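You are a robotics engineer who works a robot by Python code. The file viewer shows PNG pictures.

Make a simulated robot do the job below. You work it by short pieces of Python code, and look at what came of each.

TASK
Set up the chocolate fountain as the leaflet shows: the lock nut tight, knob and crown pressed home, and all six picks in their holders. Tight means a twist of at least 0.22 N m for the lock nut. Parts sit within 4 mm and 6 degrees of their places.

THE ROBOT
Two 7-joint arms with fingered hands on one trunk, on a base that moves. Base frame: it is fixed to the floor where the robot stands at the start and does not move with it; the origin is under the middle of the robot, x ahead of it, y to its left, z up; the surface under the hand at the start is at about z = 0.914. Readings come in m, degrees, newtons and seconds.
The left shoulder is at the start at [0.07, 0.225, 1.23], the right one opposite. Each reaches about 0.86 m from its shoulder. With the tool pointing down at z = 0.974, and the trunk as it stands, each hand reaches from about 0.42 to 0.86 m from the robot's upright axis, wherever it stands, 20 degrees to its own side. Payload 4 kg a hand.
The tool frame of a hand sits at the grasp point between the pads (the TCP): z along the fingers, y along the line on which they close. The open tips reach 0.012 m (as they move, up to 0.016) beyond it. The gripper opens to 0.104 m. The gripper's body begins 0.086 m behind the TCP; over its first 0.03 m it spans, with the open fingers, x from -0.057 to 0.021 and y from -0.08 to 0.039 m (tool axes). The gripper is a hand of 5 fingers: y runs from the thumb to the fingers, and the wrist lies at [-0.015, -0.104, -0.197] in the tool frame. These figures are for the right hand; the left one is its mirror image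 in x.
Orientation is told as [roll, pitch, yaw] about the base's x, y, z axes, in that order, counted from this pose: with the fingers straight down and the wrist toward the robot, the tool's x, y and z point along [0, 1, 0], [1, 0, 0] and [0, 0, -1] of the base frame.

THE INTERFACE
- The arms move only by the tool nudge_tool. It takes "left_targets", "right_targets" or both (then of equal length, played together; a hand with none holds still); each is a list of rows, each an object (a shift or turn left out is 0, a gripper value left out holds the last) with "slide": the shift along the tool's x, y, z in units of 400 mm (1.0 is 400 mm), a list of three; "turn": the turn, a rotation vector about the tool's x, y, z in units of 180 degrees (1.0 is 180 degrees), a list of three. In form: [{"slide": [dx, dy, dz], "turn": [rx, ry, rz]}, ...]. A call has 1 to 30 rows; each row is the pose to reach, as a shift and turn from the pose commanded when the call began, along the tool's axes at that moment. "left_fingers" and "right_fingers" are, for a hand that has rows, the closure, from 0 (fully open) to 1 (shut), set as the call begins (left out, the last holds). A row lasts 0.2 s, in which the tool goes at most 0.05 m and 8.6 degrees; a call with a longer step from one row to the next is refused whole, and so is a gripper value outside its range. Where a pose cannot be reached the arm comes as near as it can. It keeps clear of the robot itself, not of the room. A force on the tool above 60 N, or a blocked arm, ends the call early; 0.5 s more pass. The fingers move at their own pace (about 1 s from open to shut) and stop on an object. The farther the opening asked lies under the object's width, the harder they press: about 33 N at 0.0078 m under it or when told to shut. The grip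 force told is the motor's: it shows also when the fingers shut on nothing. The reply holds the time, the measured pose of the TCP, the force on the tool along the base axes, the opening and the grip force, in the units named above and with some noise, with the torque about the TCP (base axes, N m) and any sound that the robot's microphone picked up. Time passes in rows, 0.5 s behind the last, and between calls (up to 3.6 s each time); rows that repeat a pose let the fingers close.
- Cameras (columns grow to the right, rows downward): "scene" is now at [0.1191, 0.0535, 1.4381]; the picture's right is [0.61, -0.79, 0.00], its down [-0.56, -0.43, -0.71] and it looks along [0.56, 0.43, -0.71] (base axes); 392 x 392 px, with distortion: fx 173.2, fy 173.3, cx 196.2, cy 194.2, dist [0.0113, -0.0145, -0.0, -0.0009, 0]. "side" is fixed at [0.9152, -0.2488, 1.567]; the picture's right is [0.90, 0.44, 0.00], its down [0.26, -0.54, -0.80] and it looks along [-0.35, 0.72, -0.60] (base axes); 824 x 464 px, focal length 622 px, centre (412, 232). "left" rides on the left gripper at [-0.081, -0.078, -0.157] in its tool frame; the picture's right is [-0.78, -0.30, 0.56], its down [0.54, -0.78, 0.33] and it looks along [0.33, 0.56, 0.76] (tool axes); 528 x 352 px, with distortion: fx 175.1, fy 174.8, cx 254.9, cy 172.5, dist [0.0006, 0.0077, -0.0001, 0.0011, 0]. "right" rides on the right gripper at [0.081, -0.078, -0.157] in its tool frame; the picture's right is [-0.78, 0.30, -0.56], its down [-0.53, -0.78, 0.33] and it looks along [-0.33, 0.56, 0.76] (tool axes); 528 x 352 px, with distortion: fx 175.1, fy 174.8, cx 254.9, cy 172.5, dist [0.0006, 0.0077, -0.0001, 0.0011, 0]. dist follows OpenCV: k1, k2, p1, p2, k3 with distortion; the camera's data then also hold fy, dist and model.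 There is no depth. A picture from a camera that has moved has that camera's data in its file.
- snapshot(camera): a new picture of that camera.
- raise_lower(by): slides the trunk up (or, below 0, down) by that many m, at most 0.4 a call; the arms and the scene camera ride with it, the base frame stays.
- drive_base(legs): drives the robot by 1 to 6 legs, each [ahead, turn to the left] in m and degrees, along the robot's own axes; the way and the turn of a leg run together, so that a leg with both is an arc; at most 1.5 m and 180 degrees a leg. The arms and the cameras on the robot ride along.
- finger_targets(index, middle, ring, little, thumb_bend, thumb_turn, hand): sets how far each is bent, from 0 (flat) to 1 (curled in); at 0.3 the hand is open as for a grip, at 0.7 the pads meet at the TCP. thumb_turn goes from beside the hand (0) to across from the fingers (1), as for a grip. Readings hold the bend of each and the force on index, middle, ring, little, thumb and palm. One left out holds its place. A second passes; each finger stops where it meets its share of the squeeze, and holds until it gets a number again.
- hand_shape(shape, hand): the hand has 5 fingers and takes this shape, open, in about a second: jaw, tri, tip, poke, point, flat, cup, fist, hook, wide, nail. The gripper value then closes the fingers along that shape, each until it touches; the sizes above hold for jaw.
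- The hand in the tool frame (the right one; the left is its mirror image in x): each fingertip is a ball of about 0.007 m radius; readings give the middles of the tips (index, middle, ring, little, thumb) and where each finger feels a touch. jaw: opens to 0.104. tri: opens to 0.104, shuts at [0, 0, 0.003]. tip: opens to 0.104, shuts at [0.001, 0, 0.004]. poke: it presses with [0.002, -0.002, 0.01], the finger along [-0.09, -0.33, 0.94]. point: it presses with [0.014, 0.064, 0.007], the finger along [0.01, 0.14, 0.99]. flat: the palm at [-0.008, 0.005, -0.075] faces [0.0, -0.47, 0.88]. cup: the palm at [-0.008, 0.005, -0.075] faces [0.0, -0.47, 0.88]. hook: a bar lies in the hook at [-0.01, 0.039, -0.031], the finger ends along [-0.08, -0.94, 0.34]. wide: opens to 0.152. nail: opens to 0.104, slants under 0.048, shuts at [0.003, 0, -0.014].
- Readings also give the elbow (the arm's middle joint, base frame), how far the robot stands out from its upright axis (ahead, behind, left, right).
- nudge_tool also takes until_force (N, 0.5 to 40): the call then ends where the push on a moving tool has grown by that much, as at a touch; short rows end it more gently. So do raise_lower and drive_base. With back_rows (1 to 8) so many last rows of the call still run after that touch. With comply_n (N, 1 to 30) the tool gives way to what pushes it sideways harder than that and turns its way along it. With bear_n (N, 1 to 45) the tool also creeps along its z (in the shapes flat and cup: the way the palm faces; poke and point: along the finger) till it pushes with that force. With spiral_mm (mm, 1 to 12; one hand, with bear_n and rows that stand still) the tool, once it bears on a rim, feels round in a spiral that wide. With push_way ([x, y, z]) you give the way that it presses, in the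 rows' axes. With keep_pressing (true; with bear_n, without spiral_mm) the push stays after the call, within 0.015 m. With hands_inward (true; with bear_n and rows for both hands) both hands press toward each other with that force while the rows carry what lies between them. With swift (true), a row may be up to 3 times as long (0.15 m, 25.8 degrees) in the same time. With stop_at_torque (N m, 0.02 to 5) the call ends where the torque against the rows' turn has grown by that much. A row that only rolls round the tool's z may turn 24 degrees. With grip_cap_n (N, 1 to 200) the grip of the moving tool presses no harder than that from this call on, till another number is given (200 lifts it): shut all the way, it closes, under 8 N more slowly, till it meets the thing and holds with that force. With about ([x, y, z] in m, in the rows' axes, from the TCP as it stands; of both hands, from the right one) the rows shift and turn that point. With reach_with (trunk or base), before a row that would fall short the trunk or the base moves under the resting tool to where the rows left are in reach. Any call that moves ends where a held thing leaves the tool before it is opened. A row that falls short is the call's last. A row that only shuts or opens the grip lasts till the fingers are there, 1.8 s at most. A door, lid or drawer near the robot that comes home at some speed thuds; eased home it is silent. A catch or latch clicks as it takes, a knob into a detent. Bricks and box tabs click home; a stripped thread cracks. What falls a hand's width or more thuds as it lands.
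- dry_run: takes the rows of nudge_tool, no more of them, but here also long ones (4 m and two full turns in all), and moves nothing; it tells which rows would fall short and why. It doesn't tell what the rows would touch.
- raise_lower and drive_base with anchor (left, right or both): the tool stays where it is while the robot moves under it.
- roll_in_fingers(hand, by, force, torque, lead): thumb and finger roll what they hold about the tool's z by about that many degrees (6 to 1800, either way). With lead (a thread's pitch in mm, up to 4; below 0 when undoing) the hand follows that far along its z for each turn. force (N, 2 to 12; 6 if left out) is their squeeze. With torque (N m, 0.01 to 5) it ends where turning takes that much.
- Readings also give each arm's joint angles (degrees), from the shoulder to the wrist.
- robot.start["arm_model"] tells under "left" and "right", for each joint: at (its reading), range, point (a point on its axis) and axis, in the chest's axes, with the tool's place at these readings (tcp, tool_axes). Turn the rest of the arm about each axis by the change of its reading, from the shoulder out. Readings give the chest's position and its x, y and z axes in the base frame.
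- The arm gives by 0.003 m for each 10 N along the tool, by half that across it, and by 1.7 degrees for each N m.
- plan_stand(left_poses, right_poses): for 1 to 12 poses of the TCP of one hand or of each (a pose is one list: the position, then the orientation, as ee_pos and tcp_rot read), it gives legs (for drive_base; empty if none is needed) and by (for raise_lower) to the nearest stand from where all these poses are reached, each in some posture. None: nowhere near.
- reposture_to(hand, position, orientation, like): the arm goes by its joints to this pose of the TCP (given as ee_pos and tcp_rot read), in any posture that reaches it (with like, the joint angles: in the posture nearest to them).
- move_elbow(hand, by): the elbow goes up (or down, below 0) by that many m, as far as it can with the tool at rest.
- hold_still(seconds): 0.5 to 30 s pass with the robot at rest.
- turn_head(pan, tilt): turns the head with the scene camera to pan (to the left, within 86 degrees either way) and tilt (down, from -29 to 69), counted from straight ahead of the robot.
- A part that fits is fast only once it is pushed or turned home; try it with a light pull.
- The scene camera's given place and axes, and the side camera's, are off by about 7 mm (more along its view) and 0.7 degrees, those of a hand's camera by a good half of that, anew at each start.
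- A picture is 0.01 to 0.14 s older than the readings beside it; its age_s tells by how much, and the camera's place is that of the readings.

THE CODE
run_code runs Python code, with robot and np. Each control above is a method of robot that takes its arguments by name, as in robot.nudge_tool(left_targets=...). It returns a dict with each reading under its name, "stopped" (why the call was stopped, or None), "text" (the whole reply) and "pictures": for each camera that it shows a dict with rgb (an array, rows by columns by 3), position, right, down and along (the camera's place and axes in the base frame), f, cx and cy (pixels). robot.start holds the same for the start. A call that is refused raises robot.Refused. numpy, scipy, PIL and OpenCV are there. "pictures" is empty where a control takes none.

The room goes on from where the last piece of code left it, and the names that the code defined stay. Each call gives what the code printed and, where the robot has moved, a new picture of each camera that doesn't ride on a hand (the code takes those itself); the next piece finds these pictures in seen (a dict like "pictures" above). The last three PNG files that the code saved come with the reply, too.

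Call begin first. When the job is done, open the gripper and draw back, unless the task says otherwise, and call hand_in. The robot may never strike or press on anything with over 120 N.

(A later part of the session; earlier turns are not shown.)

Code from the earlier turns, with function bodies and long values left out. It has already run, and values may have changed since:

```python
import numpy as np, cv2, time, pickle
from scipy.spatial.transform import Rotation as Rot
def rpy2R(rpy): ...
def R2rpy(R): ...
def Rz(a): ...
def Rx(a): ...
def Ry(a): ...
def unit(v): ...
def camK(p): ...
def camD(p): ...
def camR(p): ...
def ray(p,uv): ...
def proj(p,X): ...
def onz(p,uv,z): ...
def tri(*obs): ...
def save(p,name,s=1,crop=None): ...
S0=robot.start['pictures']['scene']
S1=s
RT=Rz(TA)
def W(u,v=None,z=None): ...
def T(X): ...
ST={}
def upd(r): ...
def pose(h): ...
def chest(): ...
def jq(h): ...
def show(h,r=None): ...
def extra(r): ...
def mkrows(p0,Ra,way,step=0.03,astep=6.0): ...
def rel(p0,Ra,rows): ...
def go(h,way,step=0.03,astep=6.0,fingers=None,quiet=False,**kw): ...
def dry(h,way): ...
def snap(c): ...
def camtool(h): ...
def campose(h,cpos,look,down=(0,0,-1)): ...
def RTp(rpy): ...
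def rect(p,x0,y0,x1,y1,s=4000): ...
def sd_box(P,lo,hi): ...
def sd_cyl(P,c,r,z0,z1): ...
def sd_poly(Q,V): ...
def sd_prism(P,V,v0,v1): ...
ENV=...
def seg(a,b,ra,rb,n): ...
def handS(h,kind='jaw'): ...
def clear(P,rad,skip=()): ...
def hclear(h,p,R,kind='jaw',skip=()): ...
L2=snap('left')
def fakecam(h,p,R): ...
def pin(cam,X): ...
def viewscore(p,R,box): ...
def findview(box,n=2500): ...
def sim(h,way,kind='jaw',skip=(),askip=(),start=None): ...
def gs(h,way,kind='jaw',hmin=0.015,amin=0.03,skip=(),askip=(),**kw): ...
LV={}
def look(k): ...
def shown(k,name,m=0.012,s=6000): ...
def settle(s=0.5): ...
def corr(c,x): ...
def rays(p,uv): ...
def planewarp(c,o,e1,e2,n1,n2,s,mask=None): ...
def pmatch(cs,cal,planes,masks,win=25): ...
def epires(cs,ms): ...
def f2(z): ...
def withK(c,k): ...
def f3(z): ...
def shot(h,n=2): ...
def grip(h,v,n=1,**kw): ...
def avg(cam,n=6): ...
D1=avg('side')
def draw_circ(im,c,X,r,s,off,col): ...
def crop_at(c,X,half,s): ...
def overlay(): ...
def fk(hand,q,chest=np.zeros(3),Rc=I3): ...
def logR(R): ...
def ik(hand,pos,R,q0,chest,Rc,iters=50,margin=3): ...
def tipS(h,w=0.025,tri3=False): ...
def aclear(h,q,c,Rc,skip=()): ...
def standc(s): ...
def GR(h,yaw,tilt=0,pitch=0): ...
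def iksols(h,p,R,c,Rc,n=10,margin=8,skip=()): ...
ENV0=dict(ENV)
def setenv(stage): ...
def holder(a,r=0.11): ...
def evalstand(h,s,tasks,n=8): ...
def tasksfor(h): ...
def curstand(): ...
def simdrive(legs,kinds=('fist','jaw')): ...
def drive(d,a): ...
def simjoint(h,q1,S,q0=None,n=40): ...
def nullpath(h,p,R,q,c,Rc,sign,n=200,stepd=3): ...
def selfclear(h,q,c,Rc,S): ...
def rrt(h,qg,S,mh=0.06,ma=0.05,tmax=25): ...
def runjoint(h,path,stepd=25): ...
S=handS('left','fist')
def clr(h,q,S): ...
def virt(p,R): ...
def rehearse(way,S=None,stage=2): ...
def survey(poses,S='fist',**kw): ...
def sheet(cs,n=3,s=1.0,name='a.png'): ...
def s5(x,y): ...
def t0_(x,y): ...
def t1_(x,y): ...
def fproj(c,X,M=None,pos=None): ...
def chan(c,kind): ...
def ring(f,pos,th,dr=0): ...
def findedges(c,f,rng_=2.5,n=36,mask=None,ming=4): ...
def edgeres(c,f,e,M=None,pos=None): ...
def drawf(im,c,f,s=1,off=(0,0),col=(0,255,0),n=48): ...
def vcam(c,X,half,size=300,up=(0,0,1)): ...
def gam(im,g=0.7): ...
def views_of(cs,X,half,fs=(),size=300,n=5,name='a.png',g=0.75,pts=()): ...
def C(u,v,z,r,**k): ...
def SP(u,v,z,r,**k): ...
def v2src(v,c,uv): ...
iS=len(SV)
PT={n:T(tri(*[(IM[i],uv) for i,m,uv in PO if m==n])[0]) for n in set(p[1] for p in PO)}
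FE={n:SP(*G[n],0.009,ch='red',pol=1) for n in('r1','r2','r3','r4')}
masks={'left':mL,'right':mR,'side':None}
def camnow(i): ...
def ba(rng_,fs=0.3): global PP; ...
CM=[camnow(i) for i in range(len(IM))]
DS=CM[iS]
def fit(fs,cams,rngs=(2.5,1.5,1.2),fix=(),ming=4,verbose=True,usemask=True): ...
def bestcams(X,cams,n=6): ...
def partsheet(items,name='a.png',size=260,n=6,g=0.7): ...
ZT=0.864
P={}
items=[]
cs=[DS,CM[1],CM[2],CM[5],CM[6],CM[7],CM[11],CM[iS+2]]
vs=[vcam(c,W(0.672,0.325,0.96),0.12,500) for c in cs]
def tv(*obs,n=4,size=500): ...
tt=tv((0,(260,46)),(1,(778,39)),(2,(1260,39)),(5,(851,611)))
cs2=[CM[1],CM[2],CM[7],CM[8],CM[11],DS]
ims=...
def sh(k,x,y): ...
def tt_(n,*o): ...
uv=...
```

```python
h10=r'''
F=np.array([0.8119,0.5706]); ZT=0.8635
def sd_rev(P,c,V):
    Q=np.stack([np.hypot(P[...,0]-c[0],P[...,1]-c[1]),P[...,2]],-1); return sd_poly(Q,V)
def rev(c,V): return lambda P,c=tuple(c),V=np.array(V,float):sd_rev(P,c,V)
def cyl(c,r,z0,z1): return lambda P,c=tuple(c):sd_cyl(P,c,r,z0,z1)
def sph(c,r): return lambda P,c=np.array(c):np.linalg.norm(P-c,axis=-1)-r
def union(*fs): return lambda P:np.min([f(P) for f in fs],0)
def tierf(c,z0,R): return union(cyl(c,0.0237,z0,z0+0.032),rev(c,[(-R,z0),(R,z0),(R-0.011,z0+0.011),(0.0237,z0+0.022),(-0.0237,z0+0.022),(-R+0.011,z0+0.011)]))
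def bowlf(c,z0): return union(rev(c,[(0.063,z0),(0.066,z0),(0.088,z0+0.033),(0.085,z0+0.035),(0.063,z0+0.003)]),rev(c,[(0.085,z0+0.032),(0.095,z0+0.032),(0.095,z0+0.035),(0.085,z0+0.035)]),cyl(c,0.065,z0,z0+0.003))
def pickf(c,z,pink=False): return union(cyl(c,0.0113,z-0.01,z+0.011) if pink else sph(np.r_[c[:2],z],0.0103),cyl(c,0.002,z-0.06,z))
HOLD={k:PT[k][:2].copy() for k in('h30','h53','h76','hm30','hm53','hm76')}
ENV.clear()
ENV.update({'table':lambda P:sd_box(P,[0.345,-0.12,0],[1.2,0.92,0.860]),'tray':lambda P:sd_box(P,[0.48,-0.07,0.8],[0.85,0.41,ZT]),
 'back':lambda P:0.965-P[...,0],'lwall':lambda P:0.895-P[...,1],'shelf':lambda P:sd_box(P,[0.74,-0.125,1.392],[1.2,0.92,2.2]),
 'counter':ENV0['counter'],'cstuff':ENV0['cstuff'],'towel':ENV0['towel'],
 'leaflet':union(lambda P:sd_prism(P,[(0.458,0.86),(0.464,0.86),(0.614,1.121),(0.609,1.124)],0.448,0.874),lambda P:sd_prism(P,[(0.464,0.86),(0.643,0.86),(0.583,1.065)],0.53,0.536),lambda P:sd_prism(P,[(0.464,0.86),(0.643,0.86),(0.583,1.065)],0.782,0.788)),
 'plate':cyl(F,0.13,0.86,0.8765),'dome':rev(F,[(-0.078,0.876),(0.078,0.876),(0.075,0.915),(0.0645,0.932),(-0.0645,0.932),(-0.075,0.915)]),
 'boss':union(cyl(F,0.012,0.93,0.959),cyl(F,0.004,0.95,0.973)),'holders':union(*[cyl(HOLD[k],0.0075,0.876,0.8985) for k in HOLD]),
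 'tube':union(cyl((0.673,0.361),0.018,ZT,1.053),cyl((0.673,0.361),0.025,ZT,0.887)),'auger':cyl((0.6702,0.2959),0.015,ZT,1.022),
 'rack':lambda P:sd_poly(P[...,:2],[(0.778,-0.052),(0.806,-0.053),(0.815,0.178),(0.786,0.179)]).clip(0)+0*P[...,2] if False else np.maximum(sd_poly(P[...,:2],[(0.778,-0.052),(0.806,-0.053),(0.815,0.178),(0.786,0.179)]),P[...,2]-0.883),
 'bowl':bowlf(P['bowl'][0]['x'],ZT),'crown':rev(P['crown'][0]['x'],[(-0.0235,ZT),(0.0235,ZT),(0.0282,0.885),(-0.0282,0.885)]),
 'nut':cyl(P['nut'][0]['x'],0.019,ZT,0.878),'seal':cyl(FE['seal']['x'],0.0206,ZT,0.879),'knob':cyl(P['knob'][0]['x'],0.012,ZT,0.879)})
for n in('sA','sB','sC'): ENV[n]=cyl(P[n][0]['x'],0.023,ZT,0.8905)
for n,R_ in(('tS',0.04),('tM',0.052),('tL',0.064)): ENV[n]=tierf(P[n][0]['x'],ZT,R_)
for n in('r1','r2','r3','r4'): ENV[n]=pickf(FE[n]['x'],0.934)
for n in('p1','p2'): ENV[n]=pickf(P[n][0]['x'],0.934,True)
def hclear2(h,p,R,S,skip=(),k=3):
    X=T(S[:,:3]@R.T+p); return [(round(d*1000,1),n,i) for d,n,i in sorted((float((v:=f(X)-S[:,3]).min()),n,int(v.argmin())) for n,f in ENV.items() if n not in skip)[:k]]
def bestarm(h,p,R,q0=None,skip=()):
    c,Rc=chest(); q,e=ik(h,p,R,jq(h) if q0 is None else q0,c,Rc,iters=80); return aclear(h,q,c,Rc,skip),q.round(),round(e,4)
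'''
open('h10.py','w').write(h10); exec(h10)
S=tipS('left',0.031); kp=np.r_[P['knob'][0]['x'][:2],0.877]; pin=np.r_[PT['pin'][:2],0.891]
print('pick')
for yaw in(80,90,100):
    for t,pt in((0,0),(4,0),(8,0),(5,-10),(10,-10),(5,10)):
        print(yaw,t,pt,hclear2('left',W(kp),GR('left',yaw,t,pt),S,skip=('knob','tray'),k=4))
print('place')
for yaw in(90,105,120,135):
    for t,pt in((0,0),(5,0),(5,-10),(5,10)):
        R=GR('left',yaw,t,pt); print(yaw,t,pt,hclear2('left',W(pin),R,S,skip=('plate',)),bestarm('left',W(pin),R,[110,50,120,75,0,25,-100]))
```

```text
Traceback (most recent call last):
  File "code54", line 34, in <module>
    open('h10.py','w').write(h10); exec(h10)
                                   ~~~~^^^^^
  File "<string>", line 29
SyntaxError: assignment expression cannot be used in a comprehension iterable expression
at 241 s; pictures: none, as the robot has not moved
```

```python
h10=h10.replace("""    X=T(S[:,:3]@R.T+p); return [(round(d*1000,1),n,i) for d,n,i in sorted((float((v:=f(X)-S[:,3]).min()),n,int(v.argmin())) for n,f in ENV.items() if n not in skip)[:k]]""",
"""    X=T(S[:,:3]@R.T+p); o=[]
    for n,f in ENV.items():
        if n not in skip: v=f(X)-S[:,3]; o.append((round(float(v.min())*1000,1),n,int(v.argmin())))
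    return sorted(o)[:k]""")
open('h10.py','w').write(h10); exec(h10)
S=tipS('left',0.031); kp=np.r_[P['knob'][0]['x'][:2],0.877]; pin=np.r_[PT['pin'][:2],0.891]
print('pick')
for yaw in(80,90,100):
    for t,pt in((0,0),(4,0),(8,0),(5,-10),(10,-10),(5,10)):
        print(yaw,t,pt,hclear2('left',W(kp),GR('left',yaw,t,pt),S,skip=('knob','tray'),k=4))
print('place')
for yaw in(90,105,120,135):
    for t,pt in((0,0),(5,0),(5,-10),(5,10)):
        R=GR('left',yaw,t,pt); print(yaw,t,pt,hclear2('left',W(pin),R,S,skip=('plate',)),bestarm('left',W(pin),R,[110,50,120,75,0,25,-100]))
print([(i,(s*1000).round().astype(int).tolist()) for i,s in enumerate(S)])
```

```text
pick
80 0 0 [(-4.0, 'crown', 56), (2.4, 'r2', 21), (6.0, 'table', 28), (6.6, 'rack', 25)]
80 4 0 [(-4.0, 'crown', 56), (6.0, 'table', 28), (6.7, 'rack', 25), (6.8, 'r2', 21)]
80 8 0 [(-4.0, 'crown', 56), (5.3, 'sB', 39), (6.0, 'table', 28), (6.9, 'rack', 25)]
80 5 -10 [(-5.8, 'crown', 55), (3.2, 'table', 57), (6.8, 'r2', 22), (9.4, 'sB', 39)]
80 10 -10 [(-5.9, 'crown', 55), (3.2, 'table', 57), (6.7, 'sB', 39), (10.5, 'rack', 28)]
80 5 10 [(-1.5, 'crown', 56), (2.2, 'table', 28), (4.8, 'rack', 25), (5.2, 'sB', 40)]
90 0 0 [(-2.8, 'crown', 56), (6.0, 'table', 28), (6.7, 'r2', 21), (7.4, 'r3', 52)]
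90 4 0 [(-3.0, 'crown', 56), (6.0, 'sB', 39), (6.0, 'table', 28), (10.9, 'r2', 21)]
90 8 0 [(-3.2, 'crown', 56), (3.9, 'sB', 39), (6.0, 'table', 28), (12.5, 'rack', 57)]
90 5 -10 [(-5.8, 'crown', 55), (3.2, 'table', 57), (9.4, 'sB', 39), (10.0, 'r2', 22)]
90 10 -10 [(-5.9, 'crown', 55), (3.2, 'table', 57), (6.7, 'sB', 39), (11.8, 'rack', 57)]
90 5 10 [(-0.9, 'crown', 56), (1.8, 'sB', 39), (2.2, 'table', 28), (10.2, 'rack', 24)]
100 0 0 [(-0.4, 'crown', 56), (1.8, 'r3', 52), (5.2, 'rack', 55), (6.0, 'table', 28)]
100 4 0 [(-0.7, 'crown', 56), (5.9, 'r3', 52), (6.0, 'sB', 39), (6.0, 'table', 28)]
100 8 0 [(-1.0, 'crown', 56), (3.9, 'sB', 39), (6.0, 'table', 28), (7.5, 'rack', 55)]
100 5 -10 [(-5.3, 'crown', 55), (3.2, 'table', 57), (5.6, 'rack', 55), (6.9, 'r3', 51)]
100 10 -10 [(-5.7, 'crown', 55), (3.2, 'table', 57), (6.6, 'rack', 55), (6.7, 'sB', 39)]
100 5 10 [(0.7, 'sB', 39), (0.9, 'crown', 56), (2.2, 'table', 28), (7.8, 'rack', 55)]
place
90 0 0 [(8.8, 'holders', 55), (20.0, 'table', 28), (25.7, 'dome', 57)] ((0.0143, 'leaflet', 15), array([108.,  47., 128.,  86.,   2.,  17., -96.]), np.float64(0.0))
90 5 0 [(9.1, 'holders', 55), (20.0, 'table', 28), (24.8, 'leaflet', 0)] ((0.0001, 'leaflet', 15), array([109.,  46., 128.,  90.,   4.,   9., -95.]), np.float64(0.0))
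90 5 -10 [(4.4, 'holders', 55), (17.2, 'table', 57), (21.7, 'tube', 0)] ((0.0092, 'tube', 15), array([ 95.,  37., 129.,  90.,   5.,  11., -84.]), np.float64(0.0))
90 5 10 [(5.8, 'holders', 25), (16.2, 'table', 28), (17.1, 'leaflet', 0)] ((0.0026, 'leaflet', 15), array([ 125.,   55.,  123.,   88.,    2.,   12., -105.]), np.float64(0.0))
105 0 0 [(9.5, 'holders', 55), (18.1, 'dome', 54), (20.0, 'table', 28)] ((0.0323, 'leaflet', 14), array([104.,  47., 129.,  79.,   7.,  31., -87.]), np.float64(0.0))
105 5 0 [(9.0, 'holders', 55), (19.6, 'dome', 57), (20.0, 'table', 28)] ((0.0228, 'leaflet', 14), array([104.,  45., 128.,  83.,   9.,  24., -85.]), np.float64(0.0))
105 5 -10 [(4.7, 'holders', 55), (17.2, 'table', 57), (18.9, 'dome', 56)] ((0.0077, 'tube', 15), array([ 93.,  38., 129.,  81.,   9.,  29., -76.]), np.float64(0.0))
105 5 10 [(11.8, 'holders', 25), (16.2, 'table', 28), (20.2, 'dome', 57)] ((0.0168, 'leaflet', 15), array([118.,  53., 125.,  84.,   8.,  21., -94.]), np.float64(0.0))
120 0 0 [(9.9, 'dome', 54), (14.0, 'holders', 55), (20.0, 'table', 28)] ((0.0455, 'leaflet', 13), array([100.,  48., 130.,  71.,  13.,  45., -79.]), np.float64(0.0))
120 5 0 [(12.0, 'dome', 55), (12.9, 'holders', 55), (20.0, 'table', 28)] ((0.0404, 'leaflet', 14), array([100.,  46., 129.,  76.,  14.,  39., -76.]), np.float64(0.0))
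120 5 -10 [(9.4, 'dome', 54), (10.1, 'holders', 55), (17.2, 'table', 57)] ((0.0193, 'tube', 14), array([ 90.,  41., 129.,  71.,  13.,  47., -69.]), np.float64(0.0))
120 5 10 [(13.9, 'dome', 55), (16.2, 'table', 28), (16.7, 'holders', 56)] ((0.0293, 'leaflet', 14), array([112.,  52., 127.,  79.,  14.,  33., -83.]), np.float64(0.0))
135 0 0 [(2.8, 'dome', 54), (20.0, 'table', 28), (20.9, 'holders', 55)] ((0.0502, 'leaflet', 12), array([ 95.,  52., 131.,  61.,  17.,  59., -69.]), np.float64(0.0))
135 5 0 [(4.5, 'dome', 55), (19.5, 'holders', 55), (20.0, 'table', 28)] ((0.0504, 'leaflet', 13), array([ 96.,  48., 129.,  66.,  18.,  53., -66.]), np.float64(0.0))
135 5 -10 [(-0.0, 'dome', 54), (17.2, 'table', 57), (18.0, 'holders', 55)] ((0.0314, 'tube', 13), array([ 85.,  46., 131.,  58.,  16.,  64., -61.]), np.float64(0.0002))
135 5 10 [(7.2, 'dome', 55), (16.2, 'table', 28), (21.8, 'holders', 56)] ((0.039, 'leaflet', 13), array([107.,  52., 127.,  73.,  20.,  44., -73.]), np.float64(0.0))
[(0, [15, -104, -197, 42]), (1, [15, -80, -165, 36]), (2, [15, -62, -141, 38]), (3, [5, -40, -112, 24]), (4, [1, -23, -100, 22]), (5, [-2, -5, -87, 19]), (6, [-6, 12, -75, 17]), (7, [27, -40, -112, 24]), (8, [31, -23, -101, 21]), (9, [36, -5, -91, 19]), (10, [40, 12, -80, 16]), (11, [18, -20, -97, 22]), (12, [18, 18, -75, 17]), (13, [-83, -82, -167, 21]), (14, [-65, -80, -163, 8]), (15, [-48, -78, -159, 8]), (16, [-30, -75, -155, 8]), (17, [-85, -90, -190, 6]), (18, [-67, -90, -185, 6]), (19, [-48, -90, -180, 6]), (20, [-30, -90, -175, 6]), (21, [-13, 24, -68, 11]), (22, [-11, 28, -56, 10]), (23, [-9, 32, -44, 10]), (24, [-6, 37, -32, 10]), (25, [-3, 33, -22, 9]), (26, [0, 30, -11, 8]), (27, [0, 26, -3, 8]), (28, [0, 22, 4, 7]), (29, [8, 24, -68, 11]), (30, [8, 24, -55, 10]), (31, [8, 25, -41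, 10]), (32, [8, 25, -28, 10]), (33, [8, 14, -30, 9]), (34, [8, 3, -32, 8]), (35, [8, -4, -47, 7]), (36, [27, 24, -71, 11]), (37, [27, 24, -58, 10]), (38, [27, 25, -44, 10]), (39, [27, 25, -31, 10]), (40, [27, 14, -33, 9]), (41, [27, 3, -35, 8]), (42, [27, -4, -50, 7]), (43, [45, 24, -81, 11]), (44, [45, 24, -68, 10]), (45, [45, 25, -54, 10]), (46, [45, 25, -41, 10]), (47, [45, 14, -43, 9]), (48, [45, 3, -45, 8]), (49, [45, -4, -60, 7]), (50, [-3, -25, -85, 18]), (51, [-3, -29, -72, 16]), (52, [-2, -32, -58, 14]), (53, [-2, -36, -45, 12]), (54, [-1, -34, -31, 10]), (55, [0, -32, -17, 9]), (56, [0, -27, -7, 8]), (57, [0, -22, 3, 7])]
at 241 s; pictures: none, as the robot has not moved
```

```python
gs('left',[(W(0.80,0.36,1.05),GR('left',90,10)),(W(0.755,0.12,1.0),GR('left',85,15,-15))],'fist',quiet=True)
r=upd(robot.hand_shape(shape='poke',hand='left')); print(r['left_fingertips'],r['left_bend'])
Rk=GR('left',85,15,-15); tipk=np.array(r['left_fingertips'][0])
def at_tool(X,R,pt): return W(X)-R@np.array(pt)
pk=at_tool(np.r_[P['knob'][0]['x'][:2],0.879+0.007+0.008],Rk,tipk)
Sp=tipS('left',0.0)[:54]
print(hclear2('left',pk+[0,0,-0.008],Rk,Sp,skip=('knob',)))
gs('left',[(pk+[0,0,0.05],Rk),(pk,Rk)],Sp,hmin=0.002,skip=('knob',),step=0.015); settle(); gs('left',(pk,Rk),Sp,hmin=0.002,skip=('knob',))
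def both(X,half=0.05,fs=(),pts=(),size=600,name='a.png',g=0.75):
    cl=shot('left'); cs_=shot('side'); views_of([cl,cs_],X,half,fs,size,2,name,g,pts); return cl,cs_
def tips(h='left'):
    p,R=pose(h); return T(np.array(ST[h+'_fingertips'])@R.T+p)
cl,cs_=both(np.r_[P['knob'][0]['x'][:2],0.89],0.06,[P['knob'][0],SP(*tips()[0],0.007)]); print(tips())
```

```text
[[-0.0013, 0.0058, 0.0054], [0.0094, -0.0036, -0.044], [0.0253, -0.0071, -0.0505], [0.0372, -0.009, -0.0547], [-0.0106, 0.0005, -0.0386]] [0.66, 0.91, 0.92, 0.92, 1.0, 0.95]
[(8.3, 'sB', 27), (15.4, 'rack', 28), (16.8, 'tray', 28)]
[left t=248.8] T[0.7623 0.1046 0.8973] rpyT[-15.7 -14.3  89.1] F[-0.5 -0.7  0.2] M[ 0.01 -0.    0.05] w=0.0 g=0.0 ff=[0.1, 0.1, 0.1, 0.1, 0.0, 0.0] q=[89.2, -1.4, 143.1, 51.3, -9.1, 68.0, -37.5] elb[0.46  0.043 1.238] stop=None
   >> left joints allow a turn about the tool's z of: [70.0, -240.0] | stops so far: 2
   sim ((0.011, 'sB', 28), (0.0669, 'cstuff', 17), np.float64(0.0), array([ 88.,  -3., 139.,  51.,  -4.,  68., -40.])) now arm (0.0684, 'cstuff', 17)
[left t=249.7] T[0.759  0.1017 0.8983] rpyT[-15.5 -14.7  88.6] F[-1.   0.8 -0.4] M[0.02 0.02 0.01] w=0.0 g=0.0 ff=[0.0, 0.0, 0.1, 0.0, 0.0, 0.1] q=[89.3, -2.0, 143.1, 52.0, -9.3, 67.9, -37.6] elb[0.456 0.041 1.239] stop=None
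   >> left joints allow a turn about the tool's z of: [70.0, -240.0] | stops so far: 2
   sim ((0.011, 'sB', 28), (0.0669, 'cstuff', 17), np.float64(0.0), array([ 89.,  -2., 143.,  52.,  -9.,  68., -38.])) now arm (0.0663, 'cstuff', 17)
[[0.7627 0.1029 0.8956]
 [0.7382 0.0883 0.9378]
 [0.7202 0.0846 0.9411]
 [0.7068 0.0833 0.9446]
 [0.754  0.0889 0.9372]]
at 251 s; pictures: scene, side, a.png
```

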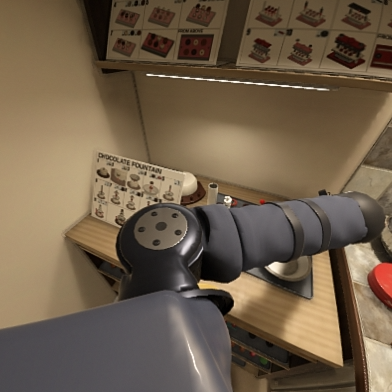

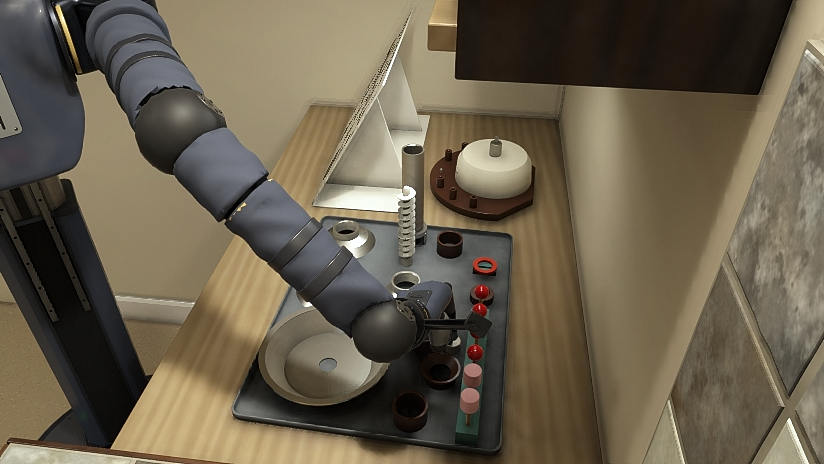

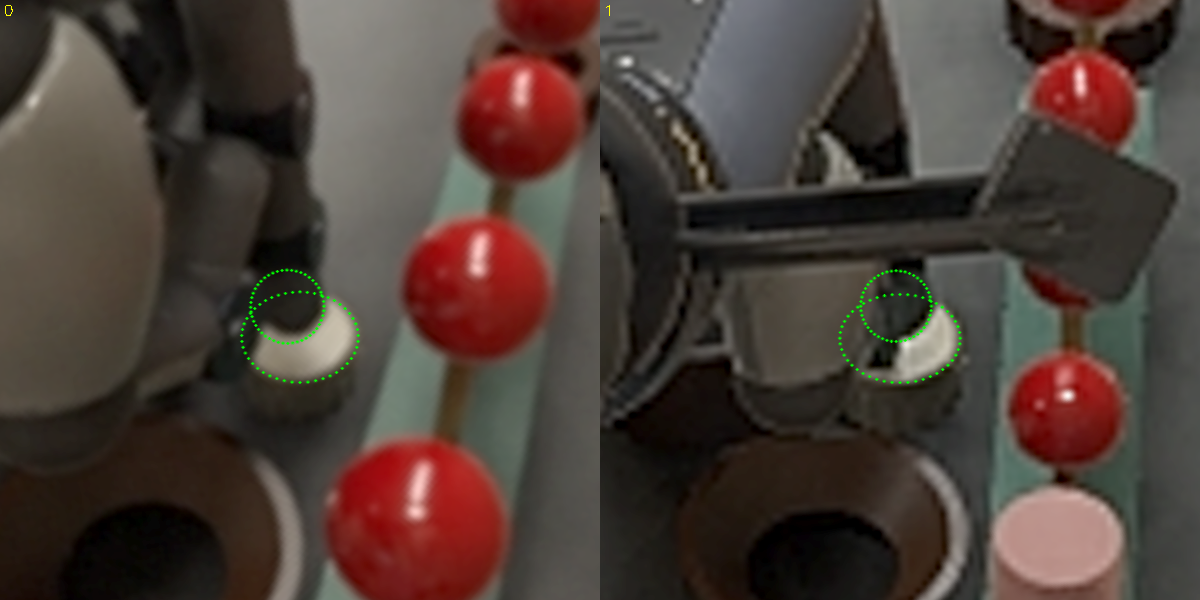

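```python
print(T(pk),R2rpy(RT.T@Rk)); 
for i in range(3):
    settle(1); print(T(pose('left')[0]),R2rpy(RT.T@pose('left')[1]).round(1),ST['left_fingertips'][0],ST['left_joint angles'],ST['chest position'])
```

```text
[0.76   0.1031 0.8973] [-15.5041 -14.4775  88.9671]
[0.7594 0.102  0.898 ] [-15.4 -14.8  88.6] [-0.0025, 0.0003, 0.0033] [89.2, -2.0, 143.1, 51.9, -9.3, 67.9, -37.6] [-0.0396, 0.222, 1.2587]
[0.7594 0.1019 0.898 ] [-15.4 -14.8  88.6] [-0.0025, 0.0003, 0.0033] [89.2, -2.0, 143.1, 51.9, -9.3, 67.9, -37.6] [-0.0396, 0.222, 1.2587]
[0.7594 0.102  0.898 ] [-15.4 -14.8  88.6] [-0.0025, 0.0003, 0.0033] [89.2, -2.0, 143.1, 51.9, -9.3, 67.9, -37.6] [-0.0396, 0.222, 1.2587]
at 254 s; pictures: scene, side
```

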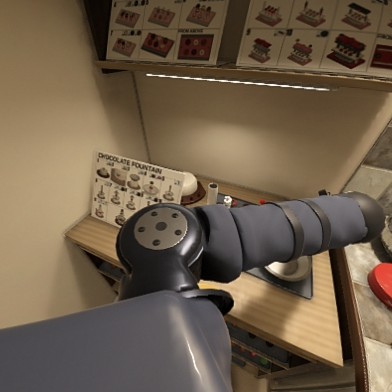

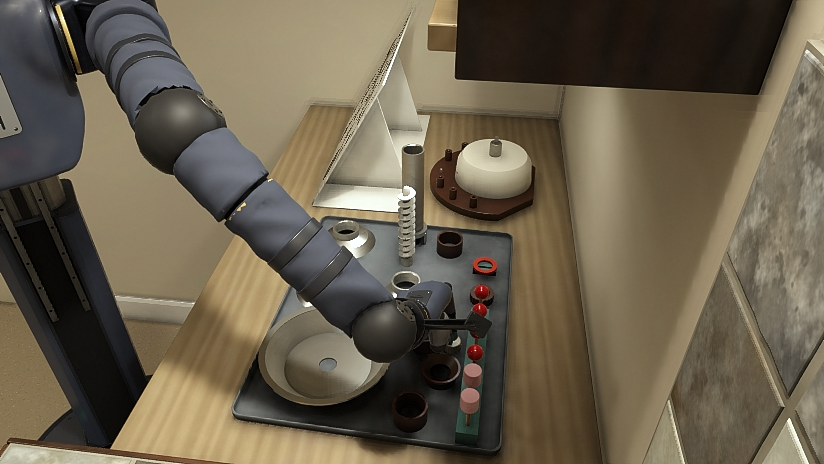

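```python
h11=r'''
def fine(h,p,R,tol=0.0004,atol=0.25,n=5,gain=0.8):
    for i in range(n):
        settle(); p0,Ra=pose(h); rv=Rot.from_matrix(Ra.T@R).as_rotvec(); e=p-p0
        if np.linalg.norm(e)<tol and np.degrees(np.linalg.norm(rv))<atol: break
        assert np.linalg.norm(e)<0.03
        g=gain if np.linalg.norm(e)<0.004 else 0.95
        r=upd(robot.nudge_tool(**{h+'_targets':[{'slide':(Ra.T@e*g/0.4).tolist(),'turn':(rv*g/np.pi).tolist()}]}))
        if r['stopped']: show(h); break
    else: settle()
    return (T(pose(h)[0]-p)*1000).round(2)
def mv(d,h='left',step=0.01,quiet=False,hold=0,**kw):
    """shift by d in the table frame, from the commanded pose"""
    p0,Ra=pose(h); d=W(d); n=min(30-hold,int(np.ceil(np.linalg.norm(d)/step-1e-9))) or 1
    rows=[{'slide':(Ra.T@d*(i/n)/0.4).tolist()} for i in range(1,n+1)]; rows+=[rows[-1]]*hold
    r=upd(robot.nudge_tool(**{h+'_targets':rows},**kw))
    if not quiet or r['stopped']: show(h)
    return r
def down(h='left'): return (pose(h)[1].T@np.array([0,0,-1.])).tolist()
def show(h='left',r=None):
    r=r or ST
    p=np.array(r[h+'_ee_pos']); R=rpy2R(r[h+'_tcp_rot'])
    print(f"[t={r['time']}] T{T(p)} rpy{np.round(R2rpy(RT.T@R),1)} F{np.round(T(r[h+'_wrist_force']),1)} M{np.round(T(r[h+'_ft_torque']),2)} w={r[h+'_width']} g={r[h+'_gripper_force']} ff={r[h+'_finger forces']} q={np.round(r[h+'_joint angles']).astype(int).tolist()}")
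    ex=[x for x in extra(r).split(' | ') if x and not x.startswith('stops so far') and 'joints allow' not in x]
    if ex or r.get('stopped'): print('   >>',ex if ex else r.get('stopped'))
'''
open('h11.py','w').write(h11); exec(h11)
tipk=np.array(ST['left_fingertips'][0]); pk=at_tool(np.r_[P['knob'][0]['x'][:2],0.879+0.007+0.006],Rk,tipk)
print(fine('left',pk,Rk),tips()[0])
r=mv([0,0,-0.009],step=0.001,until_force=2); settle(); show(); print(tips()[0])
```

```text
[0.54 0.59 0.64] [0.7634 0.1105 0.8926]
[t=261.7] T[0.7608 0.1106 0.8889] rpy[-15.3 -14.4  88.8] F[-0.5 -0.5  1.2] M[0.   0.   0.01] w=0.0 g=0.0 ff=[0.6, 0.0, 0.1, 0.1, 0.0, 0.0] q=[88, -2, 143, 52, -9, 67, -38]
   >> ['left_touch: [[0.003, 0.0029, 0.0105], -, -, -, -]', "stopped in row 9 (left hand): the force on the tool changed by as much as was asked; the commanded pose now lies on the row's line, as far along as the tool got"]
[t=262.2] T[0.7608 0.1106 0.8889] rpy[-15.3 -14.4  88.8] F[-0.1  1.4  1.9] M[-0.03  0.02  0.02] w=0.0 g=0.1 ff=[0.8, 0.0, 0.0, 0.0, 0.1, 0.1] q=[88, -2, 143, 52, -9, 67, -38]
   >> ['left_touch: [[0.0027, 0.0031, 0.0098], -, -, -, -]']
[0.7634 0.1114 0.8874]
at 262 s; pictures: scene, side
```

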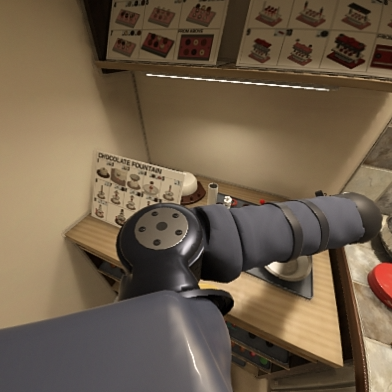

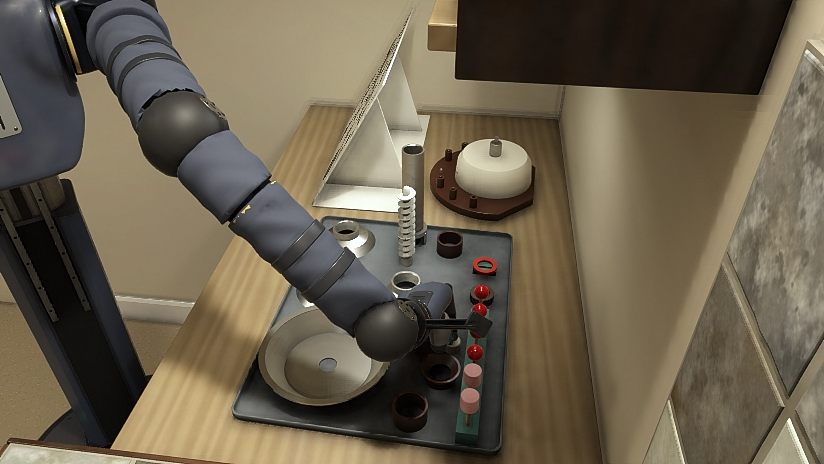

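```python
mv([0,0,0.003],quiet=True); mv([0,-0.0075,0],quiet=True); settle(); print(tips()[0])
r=mv([0,0,-0.006],step=0.001,until_force=2)
r=mv([0,0.02,0],step=0.002,bear_n=1.5,push_way=down())
cl,cs_=both([0.763,0.12,0.885],0.06,[P['knob'][0],SP(*tips()[0],0.007)]); show(); print(tips()[0])
```

```text
[0.7616 0.1033 0.8905]
[t=265.2] T[0.7609 0.1036 0.8887] rpy[-15.3 -14.4  88.8] F[-0.5 -1.4  1.2] M[0.   0.01 0.02] w=0.0 g=0.1 ff=[0.6, 0.0, 0.0, 0.0, 0.0, 0.1] q=[88, -1, 143, 50, -8, 68, -38]
   >> ['left_touch: [[0.0034, 0.0022, 0.0096], -, -, -, -]', "stopped in row 4 (left hand): the force on the tool changed by as much as was asked; the commanded pose now lies on the row's line, as far along as the tool got"]
[t=267.7] T[0.7595 0.1237 0.8891] rpy[-15.3 -14.4  88.8] F[ 0.4 -1.1  1.7] M[-0.   -0.01 -0.01] w=0.0 g=0.2 ff=[1.3, 0.0, 0.0, 0.1, 0.1, 0.0] q=[89, -2, 142, 55, -8, 64, -38]
   >> ['left_touch: [[0.003, 0.0029, 0.0103], -, -, -, -]']
[t=268.9] T[0.7591 0.1216 0.8896] rpy[-15.3 -14.4  88.8] F[ 0.  -0.9  2.9] M[-0.02  0.02 -0.01] w=0.0 g=0.0 ff=[2.5, 0.0, 0.1, 0.0, 0.1, 0.0] q=[89, -2, 142, 55, -8, 64, -38]
   >> ['left_touch: [[0.0041, 0.0043, 0.0104], -, -, -, -]']
[0.7623 0.1252 0.8869]
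at 269 s; pictures: scene, side, a.png
```

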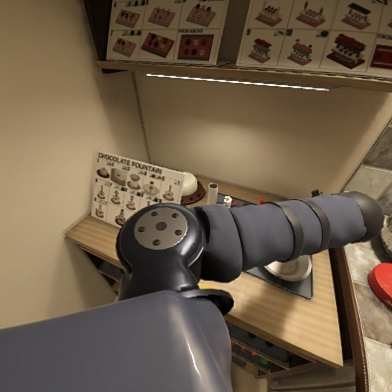

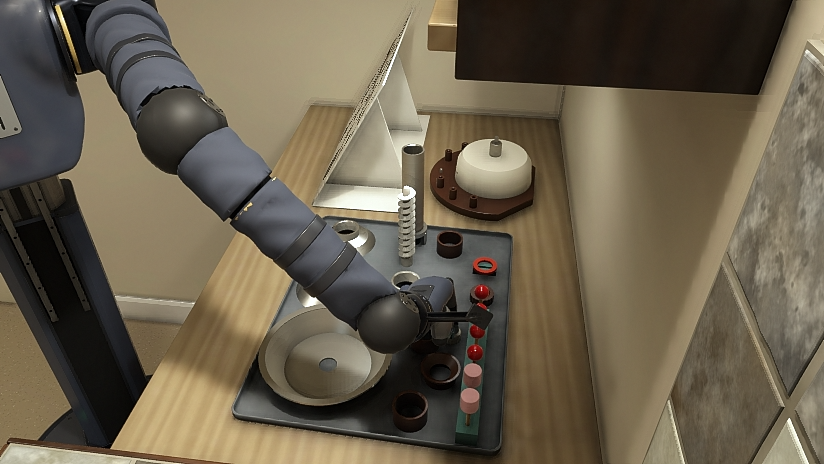

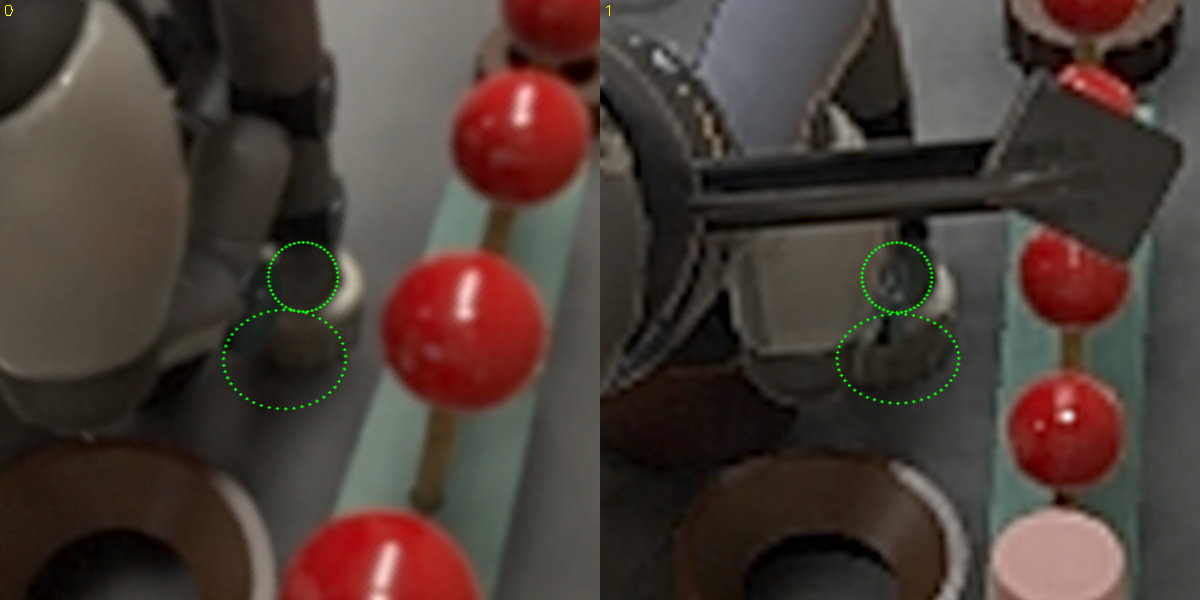

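```python
print(hclear2('left',pose('left')[0]+W(-0.005,0.05,0),Rk,Sp,skip=('knob',)))
r=mv([-0.005,0.05,0],step=0.003,bear_n=1.5,push_way=down())
mv([0,0,0.006],step=0.003,quiet=True); mv([0,0,0.04],quiet=True); settle()
gs('left',(W(0.745,0.19,0.95),GR('left',95,5)),Sp,quiet=True)
upd(robot.hand_shape(shape='tip',hand='left')); grip('left',0.68,4); show()
mL=np.ones((352,528),np.uint8); cv2.fillPoly(mL,[(np.array([(0,420),(170,410),(240,340),(400,265),(470,300),(455,400),(455,460),(385,460),(290,585),(240,704),(0,704)])/2).astype(np.int32)],0); masks['left']=mL
cl=shot('left'); cs_=shot('side'); K=[C(0.757,0.18,0.879,0.012,pol=1,arc=(0,120))]
fit(K,[cl,cs_],rngs=(5,2,1),fix=[(0,2),(0,3)]); views_of([cl,cs_],K[0]['x'][:3],0.06,K,600,2); save(cl,'b.png',2)
```

```text
[(17.1, 'tray', 28), (19.2, 'tS', 46), (20.6, 'table', 28)]
[t=272.6] T[0.7558 0.1715 0.8893] rpy[-15.3 -14.4  88.7] F[ 0.2 -0.5  2.1] M[ 0.03  0.01 -0.01] w=0.0 g=0.1 ff=[2.1, 0.1, 0.0, 0.0, 0.0, 0.0] q=[92, -2, 141, 67, -8, 54, -39]
   >> ['left_touch: [[0.0038, 0.0056, 0.0094], -, -, -, -]']
[t=279.4] T[0.745  0.191  0.9508] rpy[-5.2  0.1 95.1] F[0.2 0.3 0.3] M[-0.03 -0.01 -0.01] w=0.0336 g=0.1 ff=[0.0, 0.0, 0.1, 0.1, 0.1, 0.0] q=[110, 9, 147, 76, -6, 54, -51]
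[[0.756, 0.1771, 0.879, 0.012]] n 66 med 0.2
at 280 s; pictures: scene, side, a.png, b.png
```

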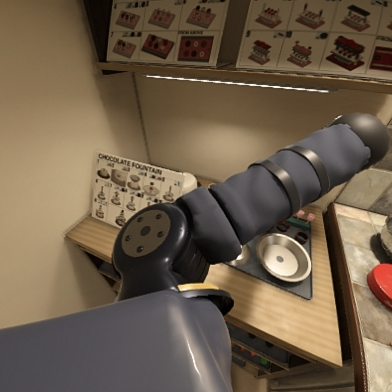

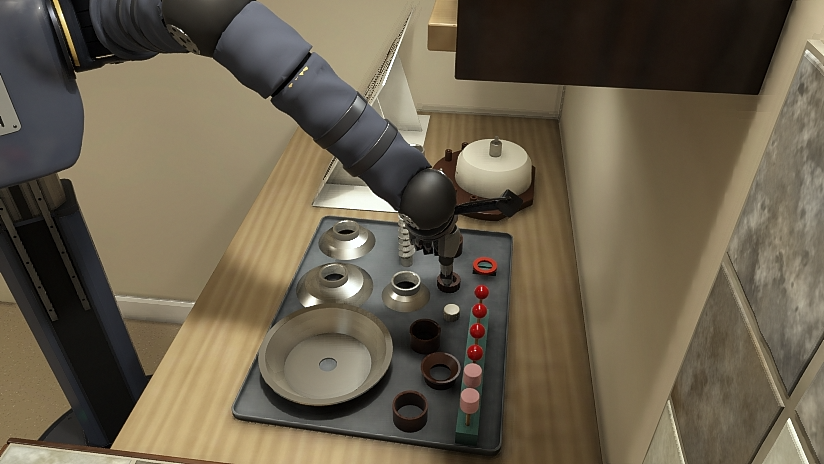

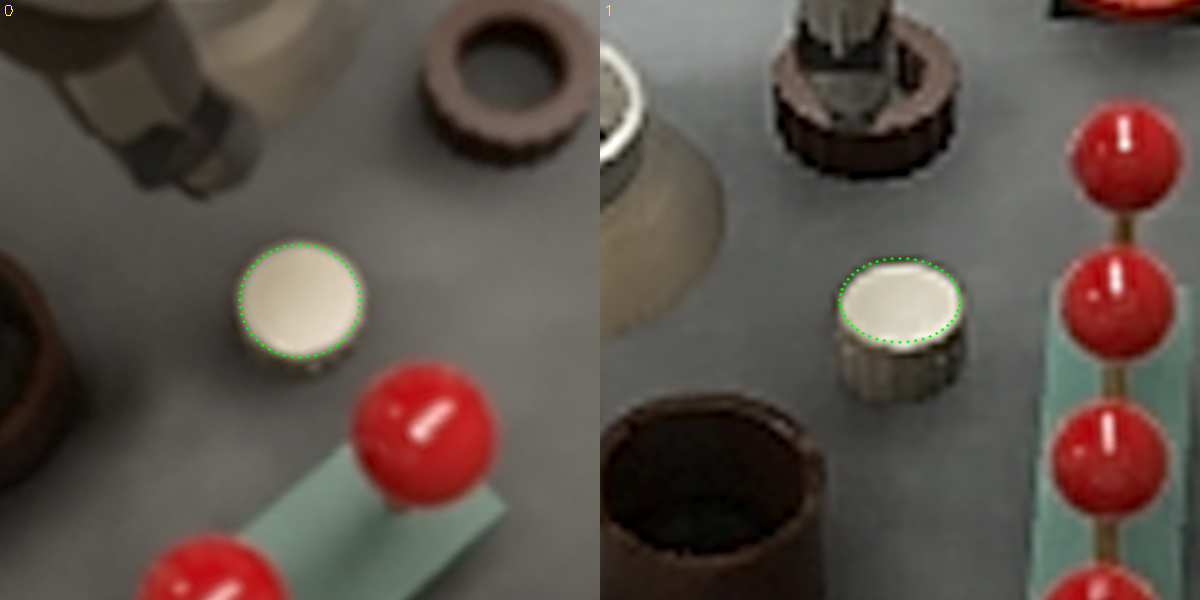

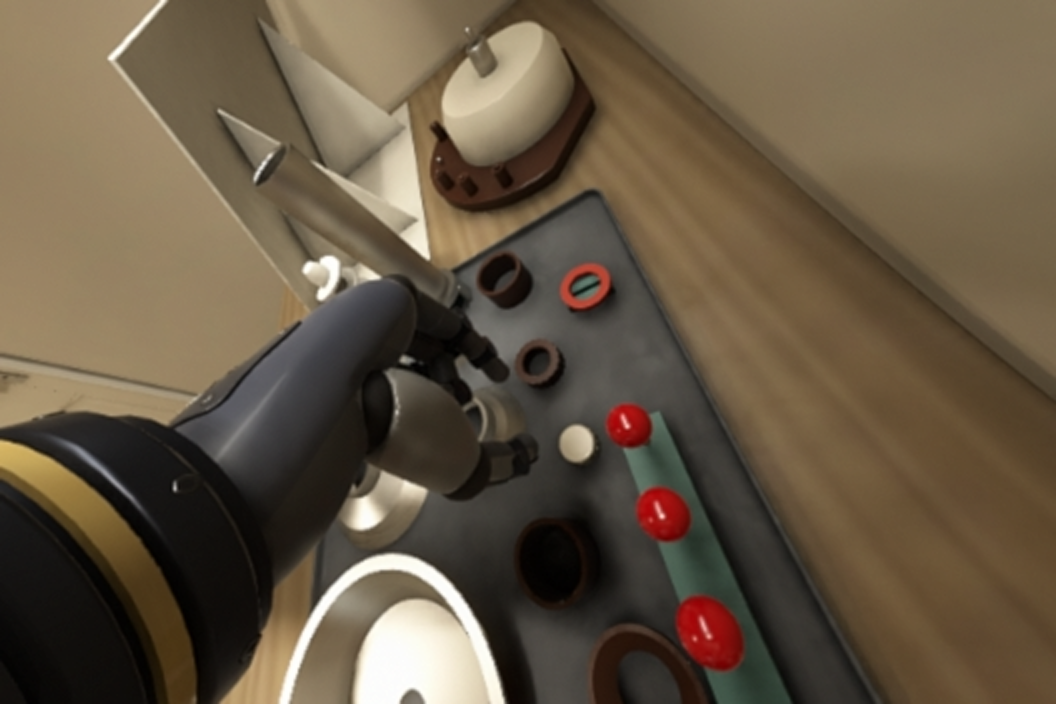

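```python
ENV['knob']=cyl(K[0]['x'],0.012,ZT,0.879)
gs('left',[(W(0.76,0.19,1.02),None),(W(0.79,0.40,1.06),GR('left',80,10))],tipS('left',0.034),quiet=True)
cs_=shot('side',6); cl=shot('left')
save(np.hstack([D1['rgb'][130:460,250:540],cs_['rgb'][130:460,250:540]]),'a.png',3); save(cl,'b.png',2.5)
```

```text
at 284 s; pictures: scene, side, a.png, b.png
```

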